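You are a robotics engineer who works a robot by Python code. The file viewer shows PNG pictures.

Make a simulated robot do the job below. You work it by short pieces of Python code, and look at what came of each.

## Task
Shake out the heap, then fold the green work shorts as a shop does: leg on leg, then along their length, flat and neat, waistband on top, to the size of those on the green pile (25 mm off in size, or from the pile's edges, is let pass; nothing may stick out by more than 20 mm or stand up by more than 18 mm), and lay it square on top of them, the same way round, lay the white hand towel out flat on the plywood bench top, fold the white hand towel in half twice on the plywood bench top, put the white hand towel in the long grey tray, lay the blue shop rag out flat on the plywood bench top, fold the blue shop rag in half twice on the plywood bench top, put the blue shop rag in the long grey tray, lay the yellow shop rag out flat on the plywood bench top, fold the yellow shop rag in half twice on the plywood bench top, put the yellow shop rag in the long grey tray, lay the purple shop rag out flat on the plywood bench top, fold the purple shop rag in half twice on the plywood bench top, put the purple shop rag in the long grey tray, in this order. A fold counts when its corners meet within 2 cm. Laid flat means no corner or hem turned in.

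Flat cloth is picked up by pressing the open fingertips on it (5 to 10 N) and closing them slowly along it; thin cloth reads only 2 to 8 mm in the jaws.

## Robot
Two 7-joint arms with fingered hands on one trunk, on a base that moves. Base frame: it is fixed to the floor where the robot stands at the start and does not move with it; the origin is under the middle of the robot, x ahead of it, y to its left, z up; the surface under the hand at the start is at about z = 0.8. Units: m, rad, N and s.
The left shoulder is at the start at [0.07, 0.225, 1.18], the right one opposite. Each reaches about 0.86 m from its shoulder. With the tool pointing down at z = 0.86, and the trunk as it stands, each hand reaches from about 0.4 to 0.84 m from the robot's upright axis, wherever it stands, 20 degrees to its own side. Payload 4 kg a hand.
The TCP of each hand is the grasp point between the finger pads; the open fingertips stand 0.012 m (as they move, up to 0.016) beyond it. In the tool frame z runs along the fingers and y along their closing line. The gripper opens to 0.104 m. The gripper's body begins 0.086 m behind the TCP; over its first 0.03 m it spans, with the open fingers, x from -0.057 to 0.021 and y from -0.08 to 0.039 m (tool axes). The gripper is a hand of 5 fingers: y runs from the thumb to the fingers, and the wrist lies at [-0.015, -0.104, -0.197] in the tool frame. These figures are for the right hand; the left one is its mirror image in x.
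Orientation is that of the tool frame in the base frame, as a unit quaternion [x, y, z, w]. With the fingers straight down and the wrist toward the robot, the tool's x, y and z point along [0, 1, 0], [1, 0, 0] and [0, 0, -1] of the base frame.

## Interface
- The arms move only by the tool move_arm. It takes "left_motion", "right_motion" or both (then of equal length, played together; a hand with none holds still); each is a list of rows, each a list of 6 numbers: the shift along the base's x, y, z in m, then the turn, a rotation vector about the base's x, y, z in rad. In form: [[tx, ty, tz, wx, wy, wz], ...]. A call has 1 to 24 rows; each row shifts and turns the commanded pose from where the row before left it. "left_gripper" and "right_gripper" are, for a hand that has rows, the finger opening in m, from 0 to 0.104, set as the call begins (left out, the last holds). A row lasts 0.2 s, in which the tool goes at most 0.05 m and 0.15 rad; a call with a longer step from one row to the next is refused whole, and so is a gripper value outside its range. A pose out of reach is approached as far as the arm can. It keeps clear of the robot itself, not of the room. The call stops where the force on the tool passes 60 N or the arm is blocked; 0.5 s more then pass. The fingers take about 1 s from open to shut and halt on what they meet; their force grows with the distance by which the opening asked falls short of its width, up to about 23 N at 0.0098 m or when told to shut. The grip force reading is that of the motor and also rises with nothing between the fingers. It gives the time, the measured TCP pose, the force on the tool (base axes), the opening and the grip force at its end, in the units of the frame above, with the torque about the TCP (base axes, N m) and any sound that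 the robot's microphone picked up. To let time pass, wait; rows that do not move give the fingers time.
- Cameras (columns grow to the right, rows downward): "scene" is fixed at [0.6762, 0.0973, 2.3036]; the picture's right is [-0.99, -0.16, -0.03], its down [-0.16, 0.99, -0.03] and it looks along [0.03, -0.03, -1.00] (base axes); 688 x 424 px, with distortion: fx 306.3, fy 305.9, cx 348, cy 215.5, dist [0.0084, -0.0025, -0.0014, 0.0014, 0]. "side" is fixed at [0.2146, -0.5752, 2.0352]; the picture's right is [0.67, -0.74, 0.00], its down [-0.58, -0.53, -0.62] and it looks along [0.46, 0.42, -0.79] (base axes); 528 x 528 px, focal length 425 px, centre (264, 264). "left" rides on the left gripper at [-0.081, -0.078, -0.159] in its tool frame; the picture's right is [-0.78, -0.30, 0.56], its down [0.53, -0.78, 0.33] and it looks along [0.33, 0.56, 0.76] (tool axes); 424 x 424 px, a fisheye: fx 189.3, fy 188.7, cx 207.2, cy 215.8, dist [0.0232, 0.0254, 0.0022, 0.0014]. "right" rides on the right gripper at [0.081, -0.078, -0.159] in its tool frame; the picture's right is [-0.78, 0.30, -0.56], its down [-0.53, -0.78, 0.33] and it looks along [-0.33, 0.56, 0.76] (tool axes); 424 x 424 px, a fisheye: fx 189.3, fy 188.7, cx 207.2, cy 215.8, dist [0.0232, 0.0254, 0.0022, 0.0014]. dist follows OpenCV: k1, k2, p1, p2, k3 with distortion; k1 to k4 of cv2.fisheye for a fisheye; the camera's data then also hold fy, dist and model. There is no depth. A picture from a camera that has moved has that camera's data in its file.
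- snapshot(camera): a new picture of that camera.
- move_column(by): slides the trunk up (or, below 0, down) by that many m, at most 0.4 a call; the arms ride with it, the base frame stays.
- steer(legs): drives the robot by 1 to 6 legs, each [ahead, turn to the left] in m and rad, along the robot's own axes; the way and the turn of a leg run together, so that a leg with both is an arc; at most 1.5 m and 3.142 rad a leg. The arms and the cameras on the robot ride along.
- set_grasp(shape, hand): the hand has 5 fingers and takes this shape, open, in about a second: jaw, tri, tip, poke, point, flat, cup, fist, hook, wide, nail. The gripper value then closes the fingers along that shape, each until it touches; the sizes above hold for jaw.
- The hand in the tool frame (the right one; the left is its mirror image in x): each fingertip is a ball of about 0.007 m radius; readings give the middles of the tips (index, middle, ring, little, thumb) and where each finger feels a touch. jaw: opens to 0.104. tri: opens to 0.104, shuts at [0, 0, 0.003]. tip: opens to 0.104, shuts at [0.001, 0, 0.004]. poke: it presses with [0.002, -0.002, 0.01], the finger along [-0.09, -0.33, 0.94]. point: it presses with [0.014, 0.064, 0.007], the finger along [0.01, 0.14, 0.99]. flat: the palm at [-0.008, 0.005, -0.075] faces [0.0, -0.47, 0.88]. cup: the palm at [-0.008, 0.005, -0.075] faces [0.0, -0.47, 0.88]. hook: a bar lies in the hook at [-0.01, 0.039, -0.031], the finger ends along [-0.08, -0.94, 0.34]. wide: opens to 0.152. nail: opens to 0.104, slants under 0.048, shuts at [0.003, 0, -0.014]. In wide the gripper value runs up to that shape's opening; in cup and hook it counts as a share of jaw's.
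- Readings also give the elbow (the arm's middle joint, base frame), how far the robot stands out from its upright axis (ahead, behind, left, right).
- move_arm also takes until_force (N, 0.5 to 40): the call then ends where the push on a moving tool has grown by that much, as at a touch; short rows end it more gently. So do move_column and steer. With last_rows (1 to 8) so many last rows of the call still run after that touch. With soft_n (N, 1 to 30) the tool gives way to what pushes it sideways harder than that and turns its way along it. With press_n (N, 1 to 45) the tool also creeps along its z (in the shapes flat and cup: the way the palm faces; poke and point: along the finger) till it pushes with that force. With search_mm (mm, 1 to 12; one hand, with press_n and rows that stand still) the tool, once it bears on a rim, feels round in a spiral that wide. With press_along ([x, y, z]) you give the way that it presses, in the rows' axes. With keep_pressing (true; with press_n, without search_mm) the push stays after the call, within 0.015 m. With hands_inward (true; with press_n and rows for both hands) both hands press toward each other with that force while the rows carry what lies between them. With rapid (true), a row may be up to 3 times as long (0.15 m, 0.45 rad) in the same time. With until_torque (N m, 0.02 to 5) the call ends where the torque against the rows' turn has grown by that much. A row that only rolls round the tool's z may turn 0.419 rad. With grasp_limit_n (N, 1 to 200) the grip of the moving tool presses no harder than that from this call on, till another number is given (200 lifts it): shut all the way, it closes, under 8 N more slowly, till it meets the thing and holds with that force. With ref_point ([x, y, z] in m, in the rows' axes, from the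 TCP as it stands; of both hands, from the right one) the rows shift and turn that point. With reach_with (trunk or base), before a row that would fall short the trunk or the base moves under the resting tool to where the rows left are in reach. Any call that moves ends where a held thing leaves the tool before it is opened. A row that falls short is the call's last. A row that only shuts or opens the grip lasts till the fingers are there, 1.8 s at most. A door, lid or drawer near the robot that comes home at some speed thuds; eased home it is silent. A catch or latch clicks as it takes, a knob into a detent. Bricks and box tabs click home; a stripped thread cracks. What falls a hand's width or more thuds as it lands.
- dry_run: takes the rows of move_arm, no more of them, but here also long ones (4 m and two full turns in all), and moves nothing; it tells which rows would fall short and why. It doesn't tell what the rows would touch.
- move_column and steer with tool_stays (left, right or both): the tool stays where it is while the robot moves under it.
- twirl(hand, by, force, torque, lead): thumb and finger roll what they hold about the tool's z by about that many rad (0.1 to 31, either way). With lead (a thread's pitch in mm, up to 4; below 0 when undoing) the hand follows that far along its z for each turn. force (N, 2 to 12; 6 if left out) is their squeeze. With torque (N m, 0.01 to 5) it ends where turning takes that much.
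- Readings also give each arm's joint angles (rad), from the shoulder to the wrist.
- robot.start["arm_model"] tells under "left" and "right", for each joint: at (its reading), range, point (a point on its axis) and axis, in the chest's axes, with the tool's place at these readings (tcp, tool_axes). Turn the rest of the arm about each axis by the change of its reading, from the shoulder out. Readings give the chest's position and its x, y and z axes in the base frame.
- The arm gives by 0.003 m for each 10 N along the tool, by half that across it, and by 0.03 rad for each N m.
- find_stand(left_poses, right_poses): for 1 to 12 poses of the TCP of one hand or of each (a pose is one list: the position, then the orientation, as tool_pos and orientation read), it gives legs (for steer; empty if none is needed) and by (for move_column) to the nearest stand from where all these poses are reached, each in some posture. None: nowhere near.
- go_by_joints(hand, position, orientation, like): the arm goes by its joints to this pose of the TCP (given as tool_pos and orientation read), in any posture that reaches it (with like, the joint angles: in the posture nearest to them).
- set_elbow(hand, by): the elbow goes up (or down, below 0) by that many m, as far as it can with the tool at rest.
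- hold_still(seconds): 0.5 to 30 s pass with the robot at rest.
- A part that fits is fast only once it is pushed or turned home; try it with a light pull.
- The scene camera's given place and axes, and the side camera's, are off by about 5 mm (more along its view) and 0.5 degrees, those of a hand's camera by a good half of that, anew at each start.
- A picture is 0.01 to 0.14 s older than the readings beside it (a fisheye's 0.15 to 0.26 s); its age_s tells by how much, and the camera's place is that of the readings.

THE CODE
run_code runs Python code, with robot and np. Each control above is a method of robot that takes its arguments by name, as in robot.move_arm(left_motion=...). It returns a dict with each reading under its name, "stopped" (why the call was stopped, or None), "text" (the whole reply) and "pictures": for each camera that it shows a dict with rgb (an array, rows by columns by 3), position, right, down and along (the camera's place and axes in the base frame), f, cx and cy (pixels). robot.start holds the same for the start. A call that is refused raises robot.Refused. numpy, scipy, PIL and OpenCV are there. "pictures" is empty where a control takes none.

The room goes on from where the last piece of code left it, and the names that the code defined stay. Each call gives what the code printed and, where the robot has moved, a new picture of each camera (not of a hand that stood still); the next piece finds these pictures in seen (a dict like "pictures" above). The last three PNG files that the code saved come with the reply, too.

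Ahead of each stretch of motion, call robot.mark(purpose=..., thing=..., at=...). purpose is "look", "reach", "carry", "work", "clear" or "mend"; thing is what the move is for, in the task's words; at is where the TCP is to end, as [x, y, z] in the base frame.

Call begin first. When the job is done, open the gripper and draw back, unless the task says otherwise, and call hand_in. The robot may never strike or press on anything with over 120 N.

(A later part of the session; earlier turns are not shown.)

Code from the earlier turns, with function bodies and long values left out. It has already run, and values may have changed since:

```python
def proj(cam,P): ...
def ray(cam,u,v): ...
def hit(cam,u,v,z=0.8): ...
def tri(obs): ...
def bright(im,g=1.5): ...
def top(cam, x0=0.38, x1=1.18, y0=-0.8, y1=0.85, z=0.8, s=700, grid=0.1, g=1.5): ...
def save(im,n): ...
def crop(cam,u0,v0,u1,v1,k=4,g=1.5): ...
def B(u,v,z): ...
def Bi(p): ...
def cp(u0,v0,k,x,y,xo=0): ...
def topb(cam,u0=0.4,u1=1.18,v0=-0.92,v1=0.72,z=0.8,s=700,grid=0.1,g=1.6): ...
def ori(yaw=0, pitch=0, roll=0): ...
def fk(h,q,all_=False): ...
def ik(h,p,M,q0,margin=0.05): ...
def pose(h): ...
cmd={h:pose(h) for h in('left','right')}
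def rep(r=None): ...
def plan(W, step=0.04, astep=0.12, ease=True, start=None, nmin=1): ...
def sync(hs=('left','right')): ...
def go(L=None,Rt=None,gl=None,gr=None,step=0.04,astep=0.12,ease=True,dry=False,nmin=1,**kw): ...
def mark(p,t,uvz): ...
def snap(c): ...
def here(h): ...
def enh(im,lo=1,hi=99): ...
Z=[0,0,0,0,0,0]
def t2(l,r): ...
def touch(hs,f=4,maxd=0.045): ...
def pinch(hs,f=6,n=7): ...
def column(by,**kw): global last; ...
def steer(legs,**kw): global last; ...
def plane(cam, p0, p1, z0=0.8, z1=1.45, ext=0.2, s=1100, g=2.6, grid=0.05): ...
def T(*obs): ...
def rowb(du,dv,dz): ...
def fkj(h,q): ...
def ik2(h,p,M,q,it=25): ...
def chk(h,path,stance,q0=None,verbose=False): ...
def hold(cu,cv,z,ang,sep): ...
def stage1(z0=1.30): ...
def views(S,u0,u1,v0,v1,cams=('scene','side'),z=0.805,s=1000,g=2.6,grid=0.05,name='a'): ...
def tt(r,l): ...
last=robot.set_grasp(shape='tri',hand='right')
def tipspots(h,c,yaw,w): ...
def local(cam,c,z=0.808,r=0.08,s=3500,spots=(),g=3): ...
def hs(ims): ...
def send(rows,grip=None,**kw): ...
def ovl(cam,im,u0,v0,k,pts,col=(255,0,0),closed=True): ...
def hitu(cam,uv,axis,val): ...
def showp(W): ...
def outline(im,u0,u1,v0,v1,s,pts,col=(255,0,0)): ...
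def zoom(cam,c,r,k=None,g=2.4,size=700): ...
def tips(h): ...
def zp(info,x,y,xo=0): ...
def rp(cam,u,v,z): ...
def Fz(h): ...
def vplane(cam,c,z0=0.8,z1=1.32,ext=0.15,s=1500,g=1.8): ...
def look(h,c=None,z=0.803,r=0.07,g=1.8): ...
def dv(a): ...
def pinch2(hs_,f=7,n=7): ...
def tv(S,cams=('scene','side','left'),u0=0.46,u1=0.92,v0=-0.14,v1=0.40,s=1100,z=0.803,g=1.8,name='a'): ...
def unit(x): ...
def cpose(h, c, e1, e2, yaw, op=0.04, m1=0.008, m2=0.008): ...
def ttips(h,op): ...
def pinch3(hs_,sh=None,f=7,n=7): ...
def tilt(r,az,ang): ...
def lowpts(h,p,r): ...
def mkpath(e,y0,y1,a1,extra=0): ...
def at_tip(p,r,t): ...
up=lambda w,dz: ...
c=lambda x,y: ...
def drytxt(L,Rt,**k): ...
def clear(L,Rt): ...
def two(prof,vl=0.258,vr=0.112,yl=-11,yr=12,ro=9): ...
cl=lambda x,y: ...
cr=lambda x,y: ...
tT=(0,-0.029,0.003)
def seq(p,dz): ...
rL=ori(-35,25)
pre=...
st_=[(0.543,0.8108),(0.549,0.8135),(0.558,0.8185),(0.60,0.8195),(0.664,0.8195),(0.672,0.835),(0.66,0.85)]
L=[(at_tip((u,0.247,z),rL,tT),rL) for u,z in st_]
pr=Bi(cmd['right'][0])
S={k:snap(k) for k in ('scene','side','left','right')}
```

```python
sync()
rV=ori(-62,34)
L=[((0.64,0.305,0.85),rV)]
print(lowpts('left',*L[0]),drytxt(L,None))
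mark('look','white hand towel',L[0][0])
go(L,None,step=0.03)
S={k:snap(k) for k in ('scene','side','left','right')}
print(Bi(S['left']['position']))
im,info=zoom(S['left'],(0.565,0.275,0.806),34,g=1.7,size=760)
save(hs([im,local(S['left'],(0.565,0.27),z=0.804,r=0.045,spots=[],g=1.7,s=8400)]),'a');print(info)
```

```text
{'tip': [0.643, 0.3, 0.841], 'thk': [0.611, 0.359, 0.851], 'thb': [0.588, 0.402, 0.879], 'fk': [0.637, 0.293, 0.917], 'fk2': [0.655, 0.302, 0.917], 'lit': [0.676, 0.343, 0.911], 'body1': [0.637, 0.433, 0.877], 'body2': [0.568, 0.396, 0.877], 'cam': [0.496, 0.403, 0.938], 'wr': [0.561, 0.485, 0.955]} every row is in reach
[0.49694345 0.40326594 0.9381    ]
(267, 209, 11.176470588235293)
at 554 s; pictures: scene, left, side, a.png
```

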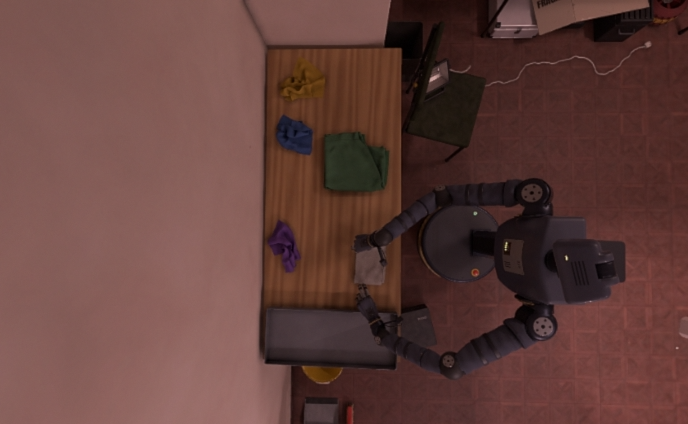

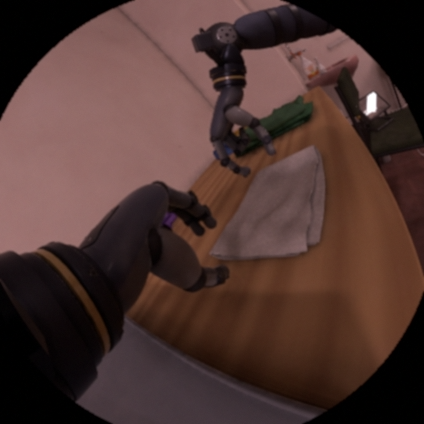

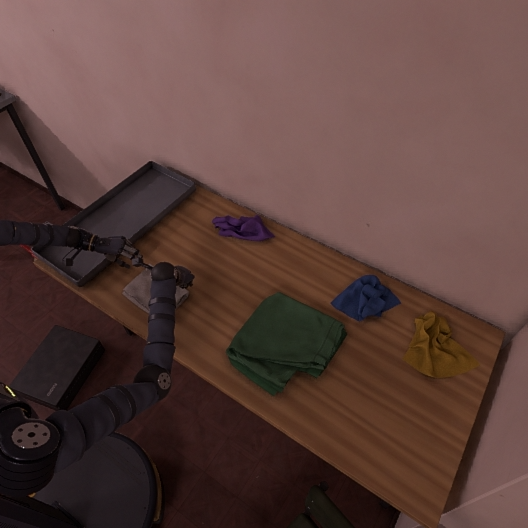

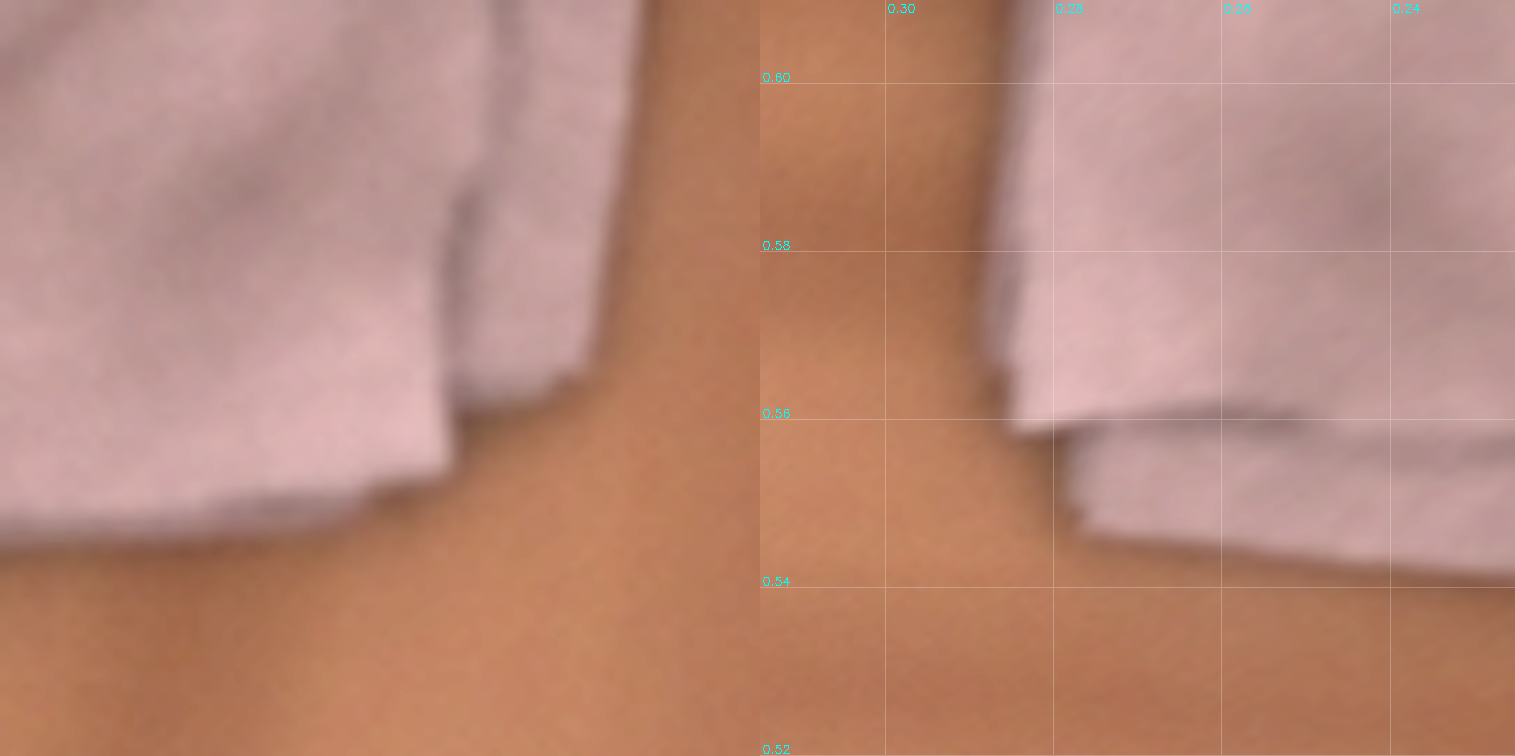

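```python
sync()
rL=ori(-66,34);rR=ori(8,28);tR2=(0,-0.018,0.003)
L=[(at_tip((0.622,0.315,0.83),rL,tT),rL),(at_tip((0.618,0.302,0.826),rL,tT),rL)]
Rt=[((0.585,0.17,0.856),ori(10,12,4)),(at_tip((0.546,0.24,0.824),rR,tR2),rR)]
t=drytxt(L,Rt);c=clear(L,Rt);print(c,t,lowpts('left',*L[-1]))
if 'every row' in t and c[0]>0.008:
    mark('mend','white hand towel',Rt[-1][0])
    go(L,Rt,gr=0.024,step=0.03)
    rep();print(tips('left')[[0,1,4]].round(4),tips('right')[[0,1,4]].round(4))
    S={k:snap(k) for k in ('scene','side','left','right')}
    sp=[tips('left')[4][:2],tips('right')[4][:2]]
    save(hs([local(S[k],(0.58,0.265),z=0.804,r=0.06,spots=sp,g=1.8,s=6000) for k in('left','right')]),'a')
```

```text
(np.float64(0.037), 11, 12, (np.int64(5), np.int64(5))) every row is in reach {'tip': [0.63, 0.276, 0.836], 'thk': [0.602, 0.337, 0.846], 'thb': [0.582, 0.382, 0.874], 'fk': [0.624, 0.27, 0.911], 'fk2': [0.642, 0.278, 0.911], 'lit': [0.666, 0.317, 0.906], 'body1': [0.633, 0.409, 0.871], 'body2': [0.561, 0.378, 0.871], 'cam': [0.491, 0.389, 0.933], 'wr': [0.561, 0.467, 0.95]}
t 555.8 stopped None base [-0.0339, 0.0978, 0.154] chest z 1.1927
  left uvz [0.6258 0.28   0.8457] yaw -66 z [ 0.24 -0.5  -0.83] F [0.0, 0.5, 0.1] w 0.041 g 0.0 q [ 1.42  0.64 -2.22  1.01  0.52  0.82  0.93] el [0.32 0.52 1.14]
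  right uvz [0.5607 0.2424 0.8361] yaw 8 z [ 0.46  0.07 -0.88] F [-0.3, 0.0, -0.5] w 0.0224 g 0.0 q [ 0.67 -0.04 -1.21  1.41 -0.42 -1.18  1.23] el [ 0.26 -0.09  0.94]
[[0.6279 0.2528 0.8574]
 [0.6448 0.2607 0.8563]
 [0.6163 0.3005 0.8269]] [[0.5789 0.2535 0.8415]
 [0.5802 0.2364 0.8413]
 [0.5451 0.24   0.8238]]
at 556 s; pictures: scene, right, left, side, a.png
```

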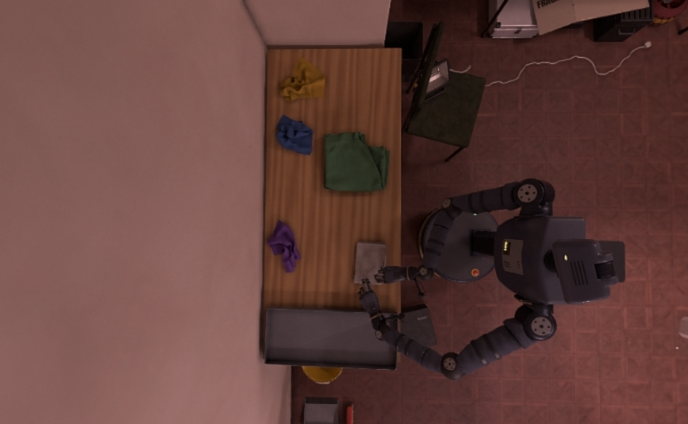

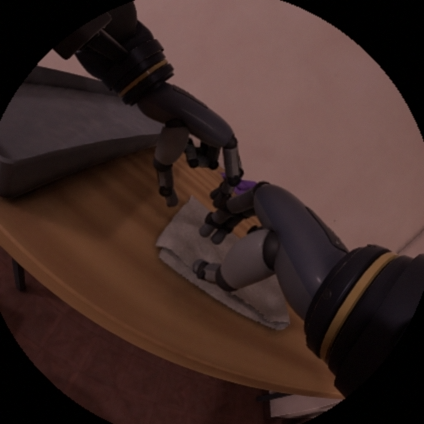

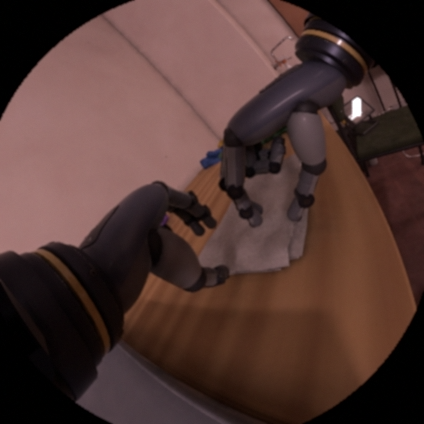

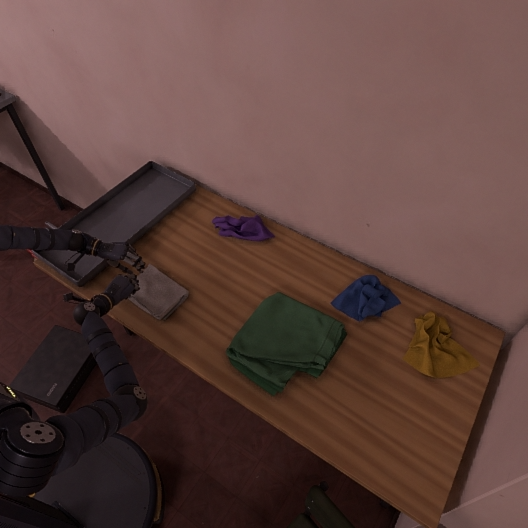

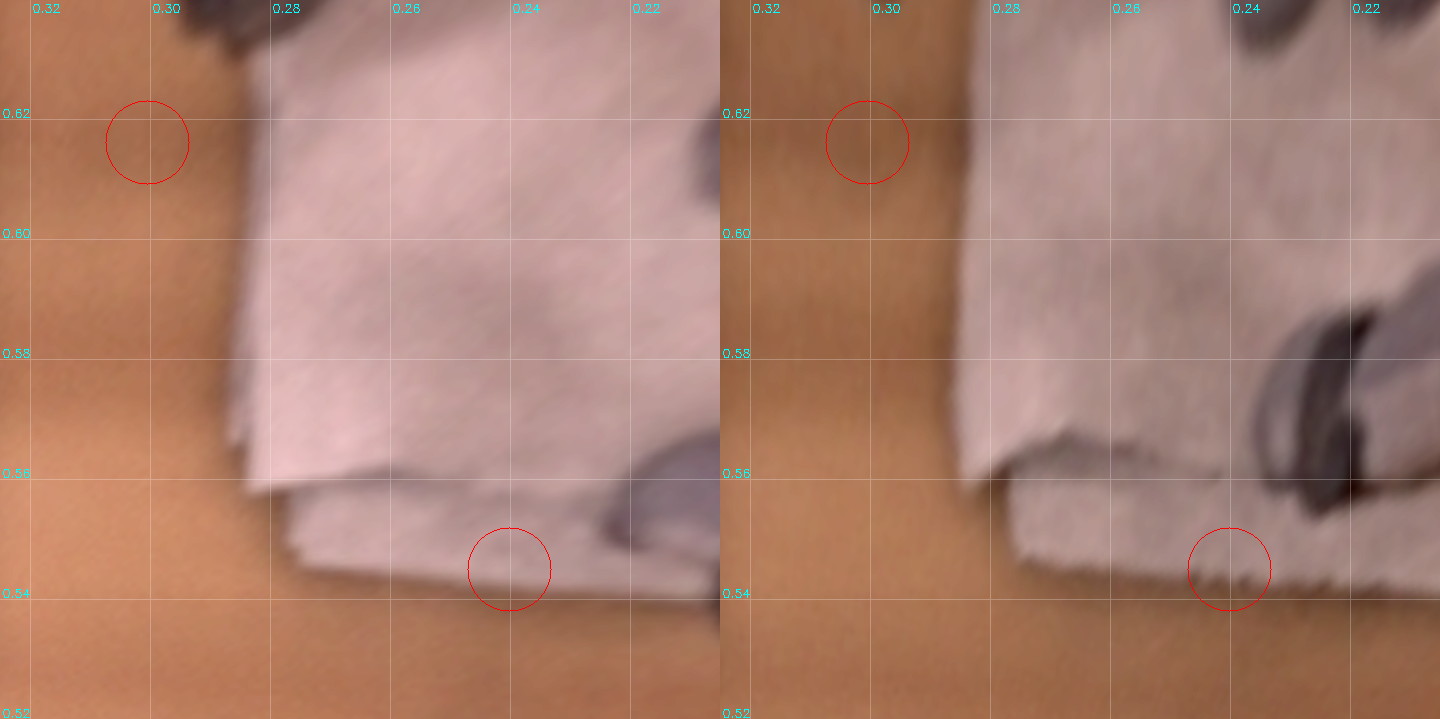

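```python
sync()
go([(at_tip((0.606,0.298,0.8128),rL,tT),rL)],[(at_tip((0.5465,0.243,0.8125),rR,tR2),rR)],step=0.012)
send({'right':[[0,0,-0.002,0,0,0]]*4},until_force=3.5)
print(last['stopped'],tips('right')[4].round(4),last['right_contact_force'],tips('left')[4].round(4))
mark('mend','white hand towel',at_tip((0.605,0.281,0.812),rL,tT))
go([(at_tip((0.606,0.2815,0.8135),rL,tT),rL)],None,step=0.006)
print(tips('left')[4].round(4),last['left_contact_force'])
S={k:snap(k) for k in ('scene','side','left','right')}
sp=[tips('left')[4][:2],tips('right')[4][:2]]
save(hs([local(S[k],(0.58,0.265),z=0.804,r=0.06,spots=sp,g=1.8,s=6000) for k in('left','right')]),'a')
save(hs([zoom(S['left'],(0.58,0.275,0.808),50,g=1.8,size=700)[0],zoom(S['right'],(0.58,0.275,0.808),50,g=1.8,size=700)[0]]),'b')
```

```text
stopped in row 3 (right hand): the force on the tool changed by as much as was asked; the commanded pose now lies on the row's line, as far along as the tool got [0.5463 0.242  0.812 ] [0.7, 0.4, 2.8] [0.606  0.2991 0.8111]
[0.6045 0.2812 0.8125] [0.9, 0.1, -0.9]
at 559 s; pictures: scene, right, left, side, a.png, b.png
```

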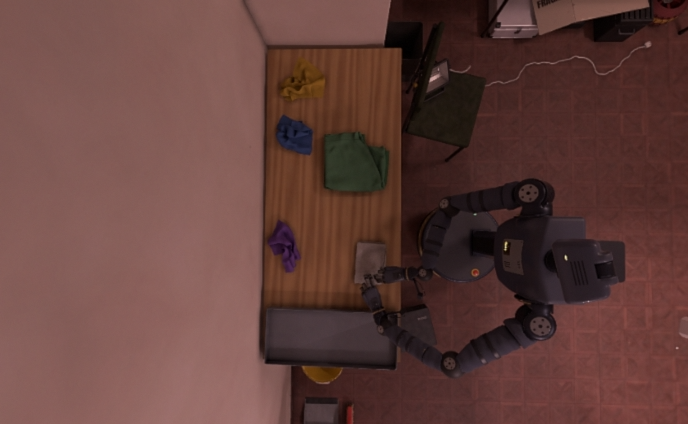

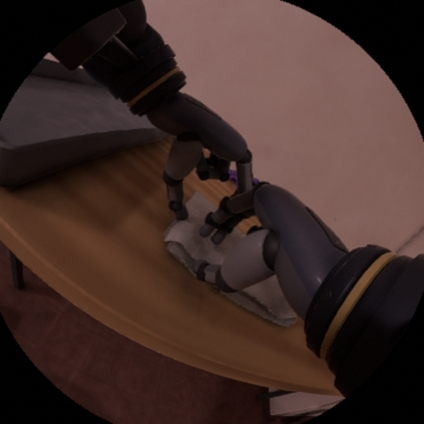

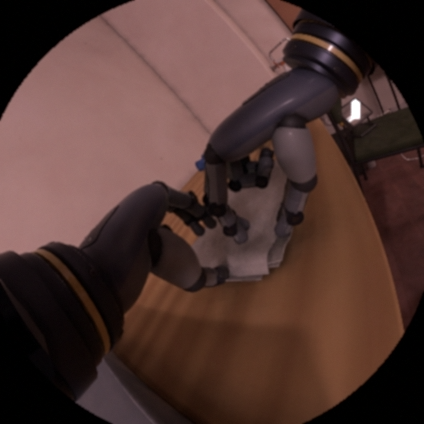

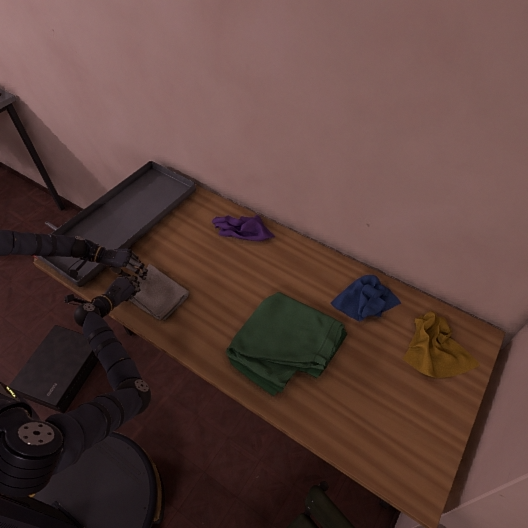

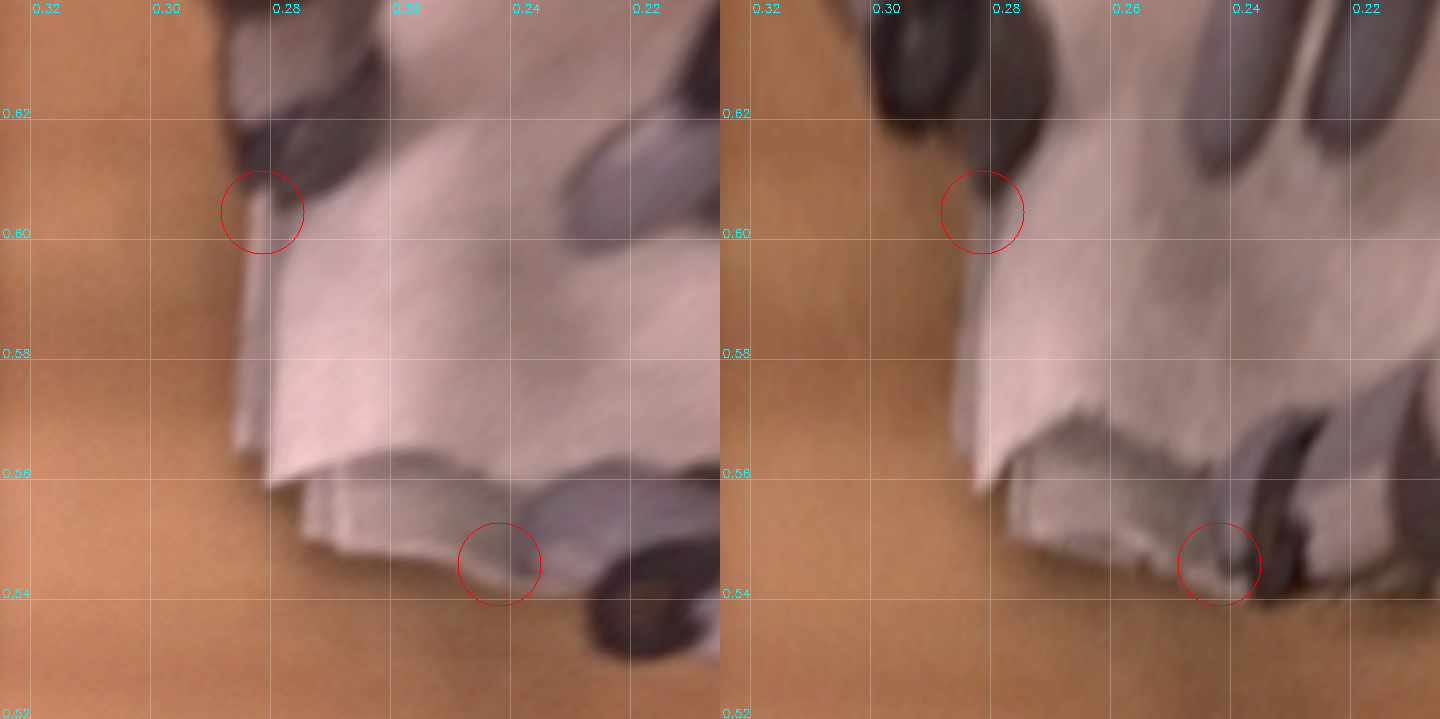

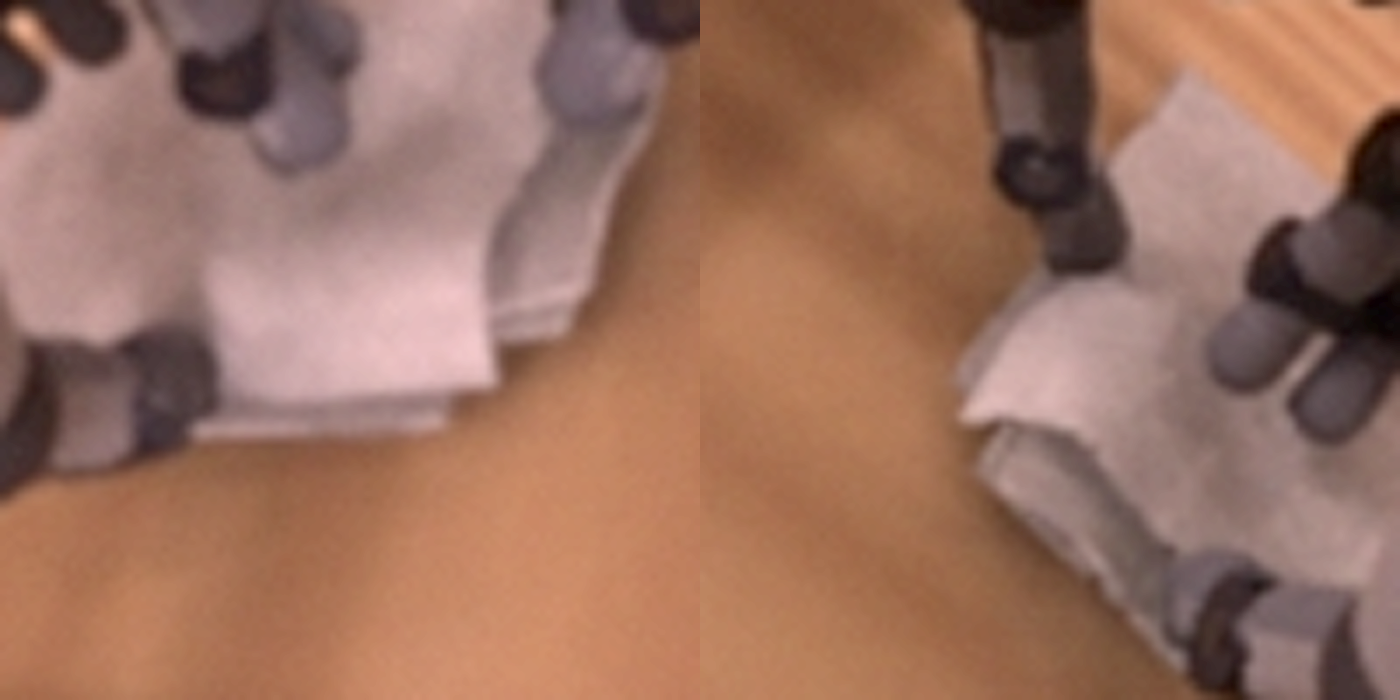

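```python
sync(['left'])
send({'left':[[*B(0,-0.0004,-0.0015)[:3],0,0,0]]*5},until_force=3)
print(last['stopped'],tips('left')[4].round(4),last['left_contact_force'],last['right_contact_force'])
mark('mend','white hand towel',at_tip((0.558,0.247,0.812),rR,tR2))
send({'right':[rowb(0.003,0.0014,0)]*4})
print(tips('right')[4].round(4),last['left_contact_force'],last['right_contact_force'])
S={k:snap(k) for k in ('scene','side','left','right')}
sp=[tips('left')[4][:2],tips('right')[4][:2]]
save(hs([local(S[k],(0.58,0.265),z=0.804,r=0.06,spots=sp,g=1.8,s=6000) for k in('left','right')]),'a')
save(hs([zoom(S['left'],(0.58,0.275,0.808),50,g=1.8,size=700)[0],zoom(S['right'],(0.58,0.275,0.808),50,g=1.8,size=700)[0]]),'b')
```

```text
stopped in row 5 (left hand): the force on the tool changed by as much as was asked; the commanded pose now lies on the row's line, as far along as the tool got [0.6055 0.2797 0.8096] [0.1, -0.8, 2.8] [0.9, -0.4, 1.3]
[0.5542 0.2461 0.8102] [1.7, -0.4, 5.0] [-3.9, -1.9, 1.9]
at 562 s; pictures: scene, right, side, a.png, b.png
```

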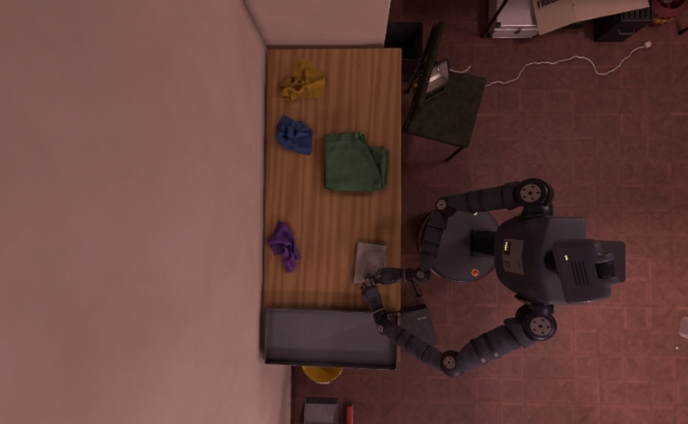

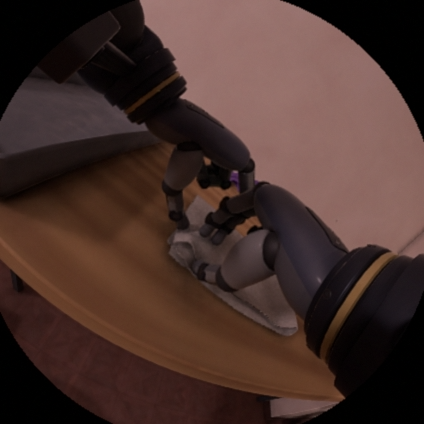

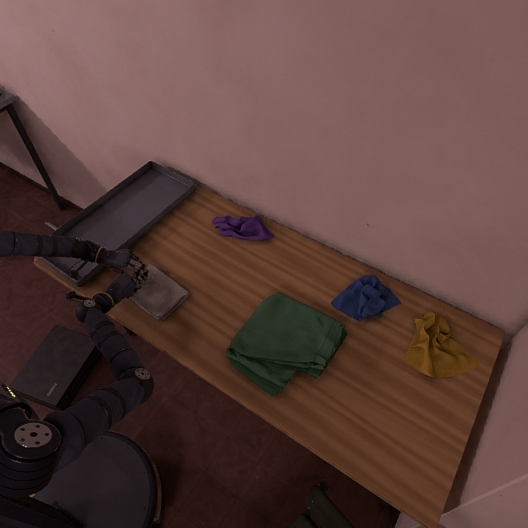

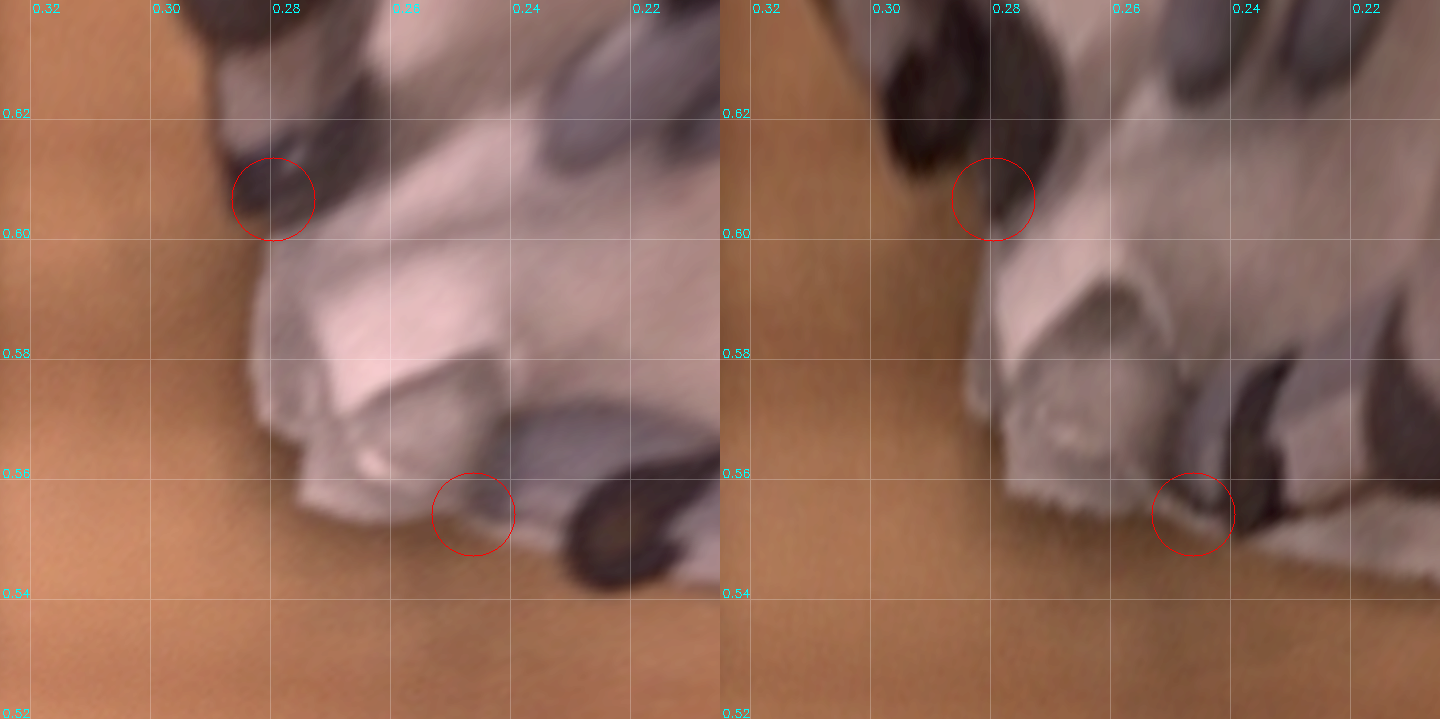

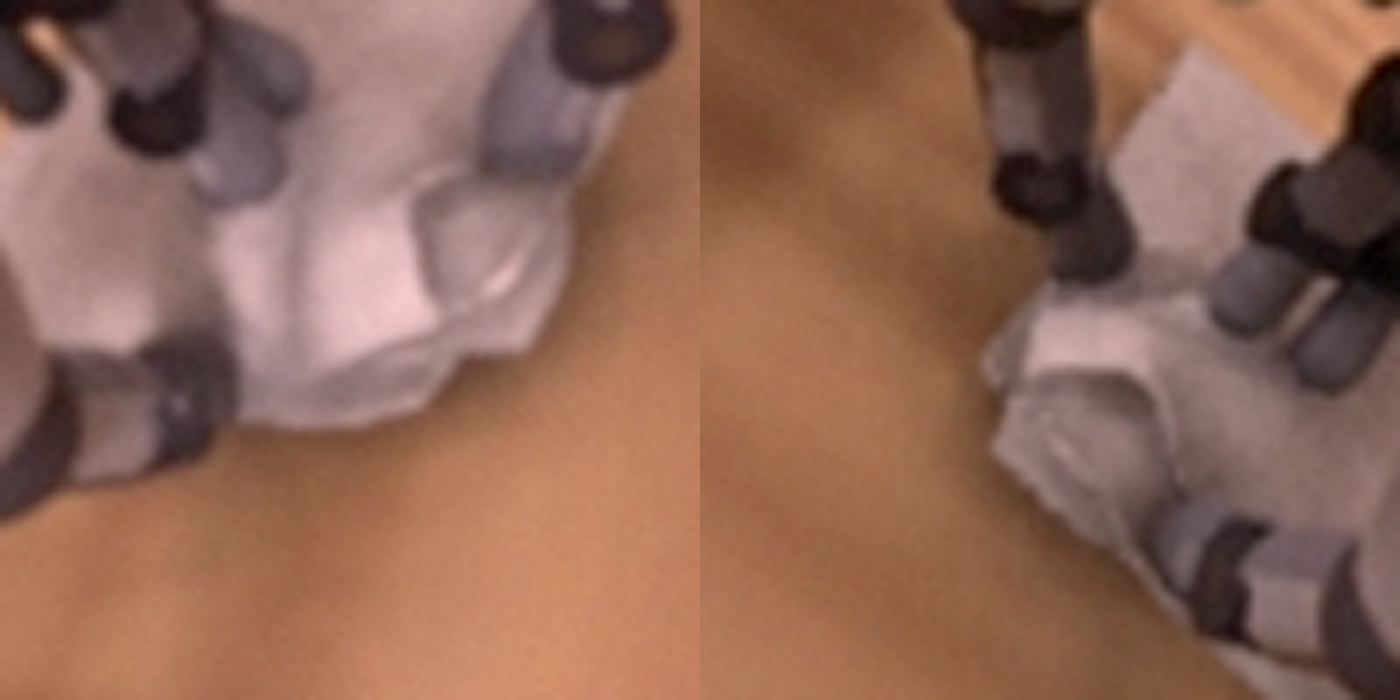

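```python
sync()
mark('clear','white hand towel',(0.62,0.29,0.85))
send({'left':[rowb(0,0.001,0.004),rowb(0.003,0.006,0.008),rowb(0.008,0.008,0.008),Z],'right':[Z,rowb(0.001,0,0.003),rowb(0,-0.004,0.01),rowb(0,-0.012,0.012)]})
robot.hold_still(seconds=0.6)
S={k:snap(k) for k in ('scene','side','left','right')}
sp=[tips('left')[4][:2],tips('right')[4][:2]]
save(hs([local(S[k],(0.58,0.265),z=0.804,r=0.06,spots=sp,g=1.8,s=6000) for k in('left','right')]),'a')
save(hs([zoom(S['left'],(0.58,0.275,0.808),50,g=1.8,size=700)[0],zoom(S['right'],(0.58,0.275,0.808),50,g=1.8,size=700)[0]]),'b')
tv(S,cams=('scene','side'),u0=0.50,u1=0.74,v0=0.04,v1=0.32,s=2300,name='c',z=0.81)
```

```text
at 564 s; pictures: scene, right, left, side, a.png, b.png, c.png
```

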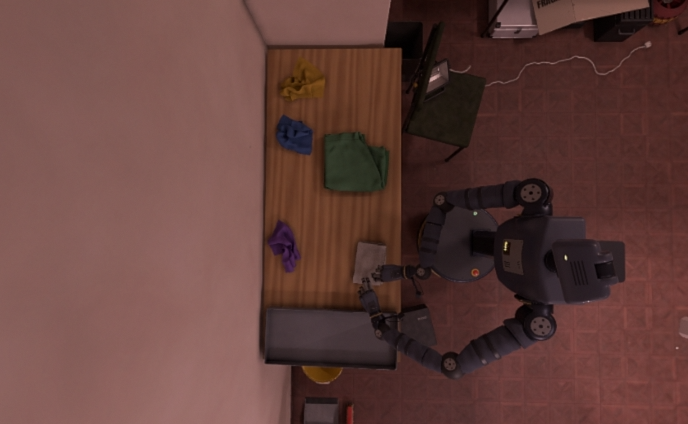

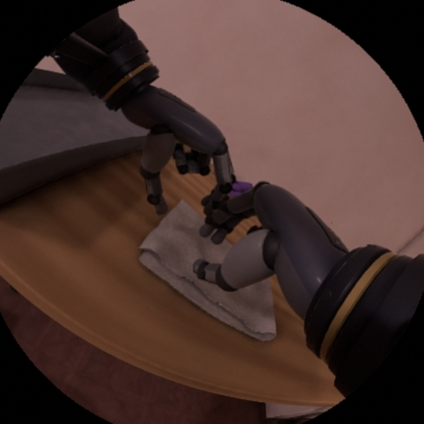

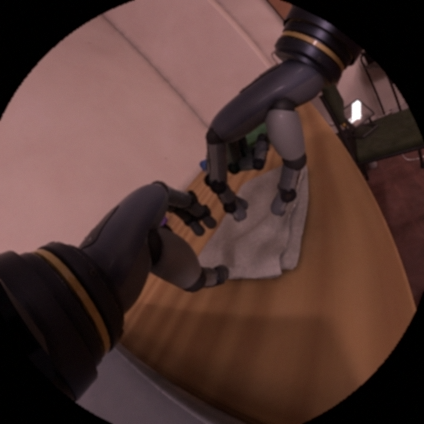

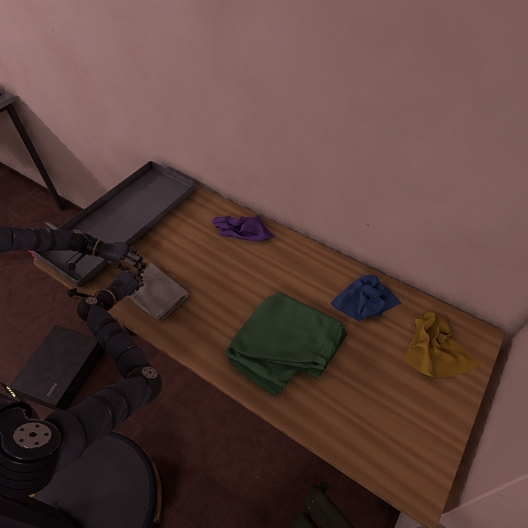

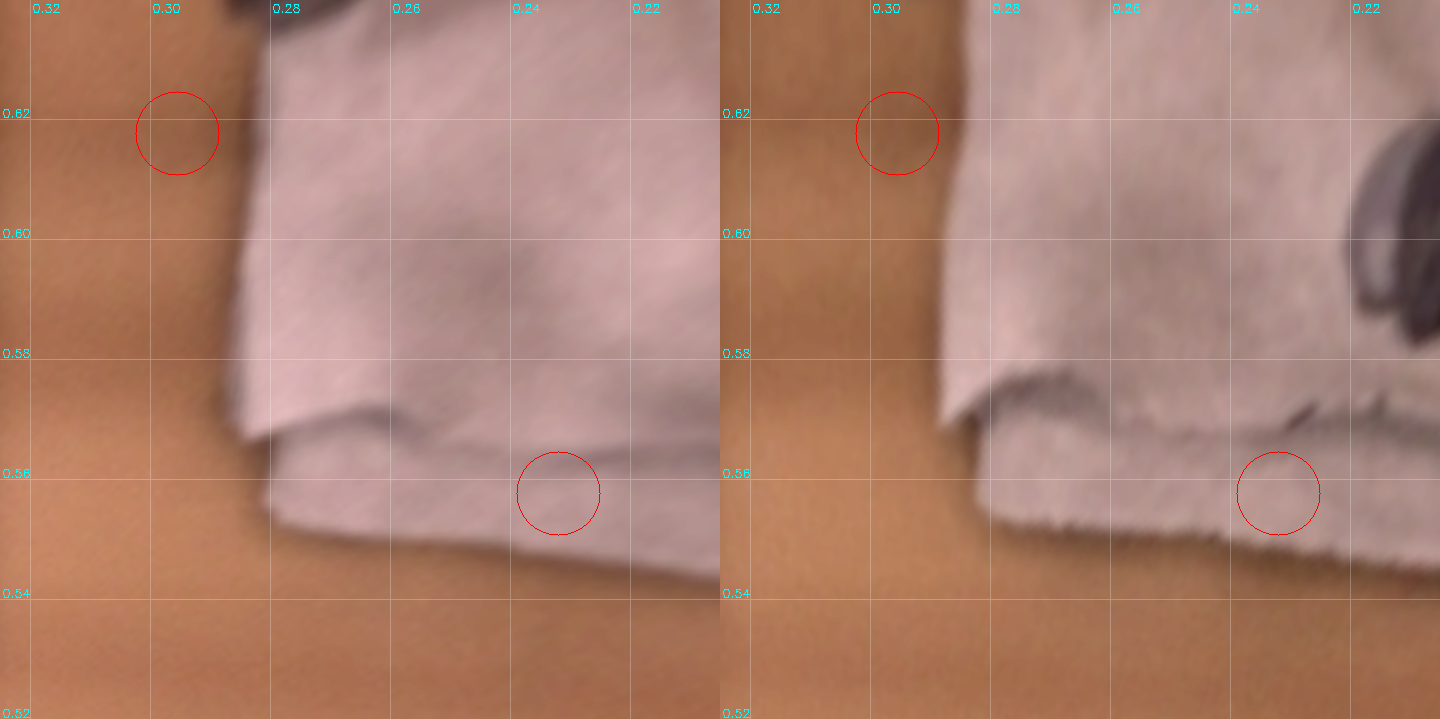

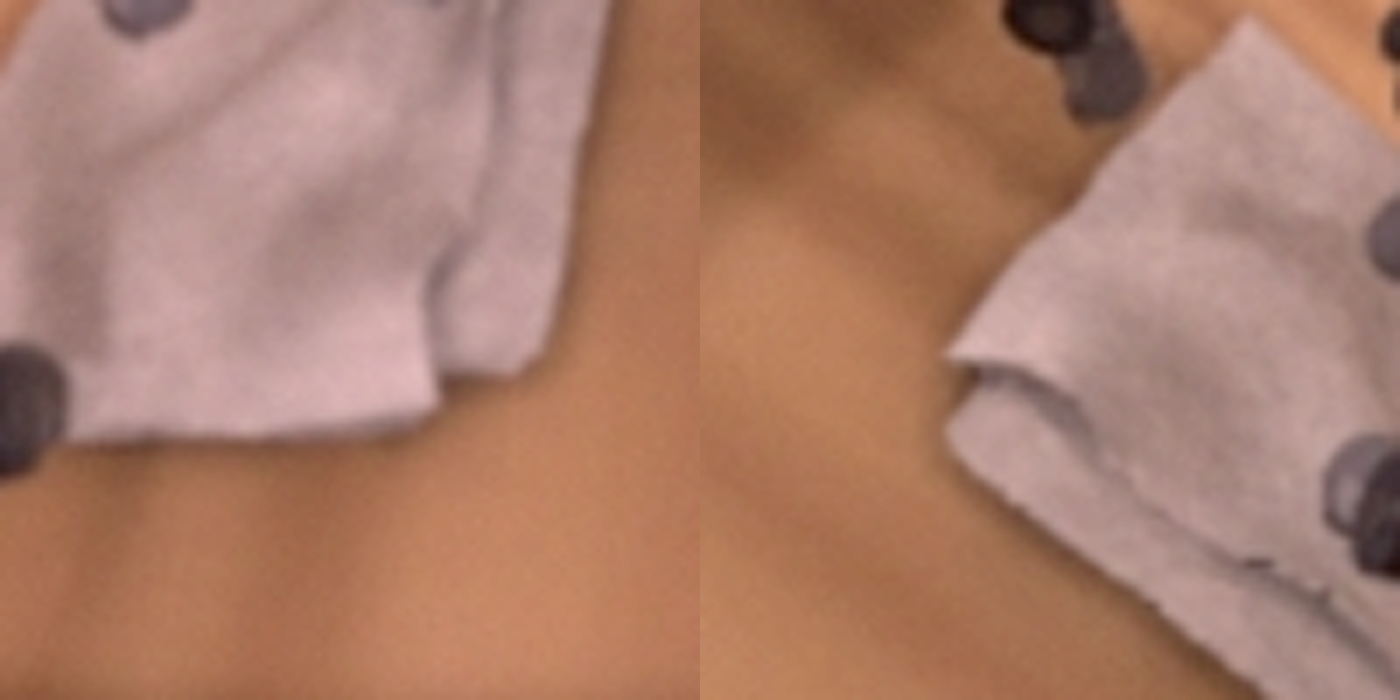

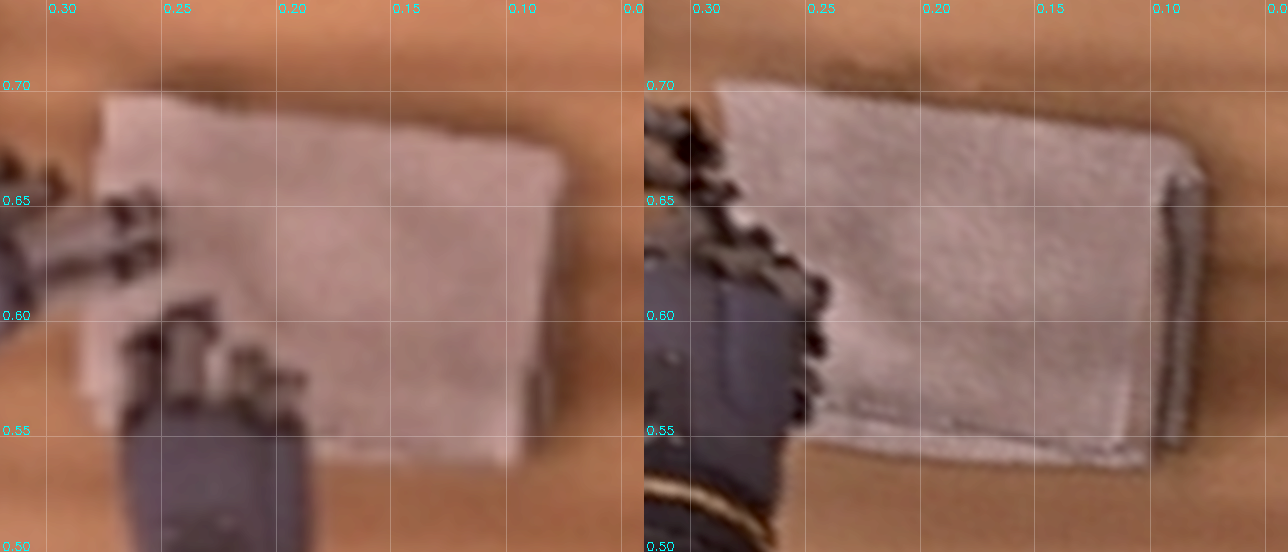

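```python
sync()
L=[(at_tip((0.665,0.29,0.845),rL,tT),rL),(at_tip((0.716,0.262,0.832),rL,tT),rL),(at_tip((0.714,0.26,0.818),rL,tT),rL),(at_tip((0.7085,0.26,0.8125),rL,tT),rL)]
Rt=[(at_tip((0.545,0.245,0.83),rR,tR2),rR),(at_tip((0.535,0.256,0.822),rR,tR2),rR),(at_tip((0.535,0.256,0.812),rR,tR2),rR),(at_tip((0.537,0.256,0.8088),rR,tR2),rR)]
t=drytxt(L,Rt);c=clear(L,Rt);print(c,t)
if 'every row' in t and c[0]>0.008:
    mark('mend','white hand towel',at_tip((0.552,0.256,0.809),rR,tR2))
    go(L,Rt,step=0.025)
    print(tips('left')[4].round(4),tips('right')[4].round(4),last['right_contact_force'])
    dz=0.8082-tips('right')[4][2]
    send({'right':[rowb(0.004,0.0006,dz),rowb(0.004,0.0006,0),rowb(0.004,0.0006,0),rowb(0.003,0.0006,0)]})
    print(tips('left')[4].round(4),tips('right')[4].round(4),last['left_contact_force'],last['right_contact_force'])
    S={k:snap(k) for k in ('scene','side','left','right')}
    sp=[tips('left')[4][:2],tips('right')[4][:2]]
    save(hs([local(S[k],(0.63,0.255),z=0.804,r=0.1,spots=sp,g=1.8,s=4000) for k in('left','right')]),'a')
```

```text
(np.float64(0.035), 0, 8, (np.int64(5), np.int64(5))) left hand would fall short: row 3, 4 (row 3: the arm is stretched; short by 0.005 m and 0.0 rad; the last pose is in reach with the trunk moved by -0.1 m; with reach_with the robot looks for a place from which the rows are in reach)
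at 564 s; pictures: scene, side
```

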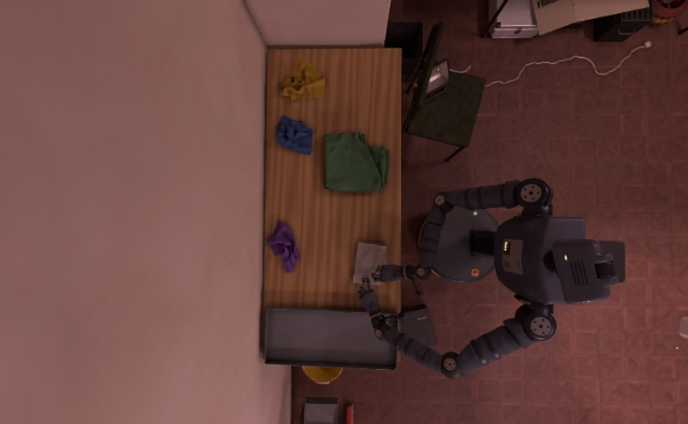

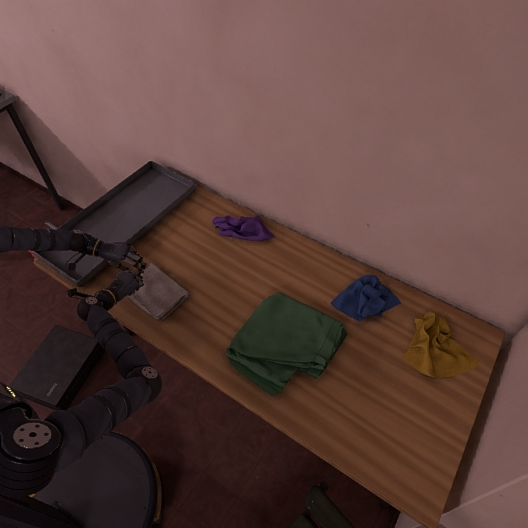

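```python
for yw in (-58,-52,-46):
    rF=ori(yw,27)
    L=[(at_tip((0.665,0.29,0.845),rF,tT),rF),(at_tip((0.716,0.268,0.832),rF,tT),rF),(at_tip((0.714,0.267,0.818),rF,tT),rF),(at_tip((0.7085,0.267,0.8125),rF,tT),rF)]
    t=drytxt(L,Rt);c=clear(L,Rt);print(yw,c,t)
    if 'every row' in t: break
if 'every row' in t and c[0]>0.008:
    mark('mend','white hand towel',at_tip((0.552,0.256,0.809),rR,tR2))
    go(L,Rt,step=0.025)
    print(tips('left')[4].round(4),tips('right')[4].round(4),last['right_contact_force'])
    dz=0.8082-tips('right')[4][2]
    send({'right':[rowb(0.004,0.0006,dz),rowb(0.004,0.0006,0),rowb(0.004,0.0006,0),rowb(0.003,0.0006,0)]})
    print(tips('left')[4].round(4),tips('right')[4].round(4),last['left_contact_force'],last['right_contact_force'])
    S={k:snap(k) for k in ('scene','side','left','right')}
    sp=[tips('left')[4][:2],tips('right')[4][:2]]
    save(hs([local(S[k],(0.63,0.255),z=0.804,r=0.1,spots=sp,g=1.8,s=4000) for k in('left','right')]),'a')
```

```text
-58 (np.float64(0.033), 0, 9, (np.int64(5), np.int64(5))) every row is in reach
[0.7078 0.2661 0.8127] [0.5356 0.2562 0.8095] [-0.3, 0.1, 1.3]
[0.7084 0.265  0.814 ] [0.5493 0.258  0.8112] [0.8, -0.3, -0.9] [-2.6, -0.2, 7.4]
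at 567 s; pictures: scene, right, left, side, a.png
```

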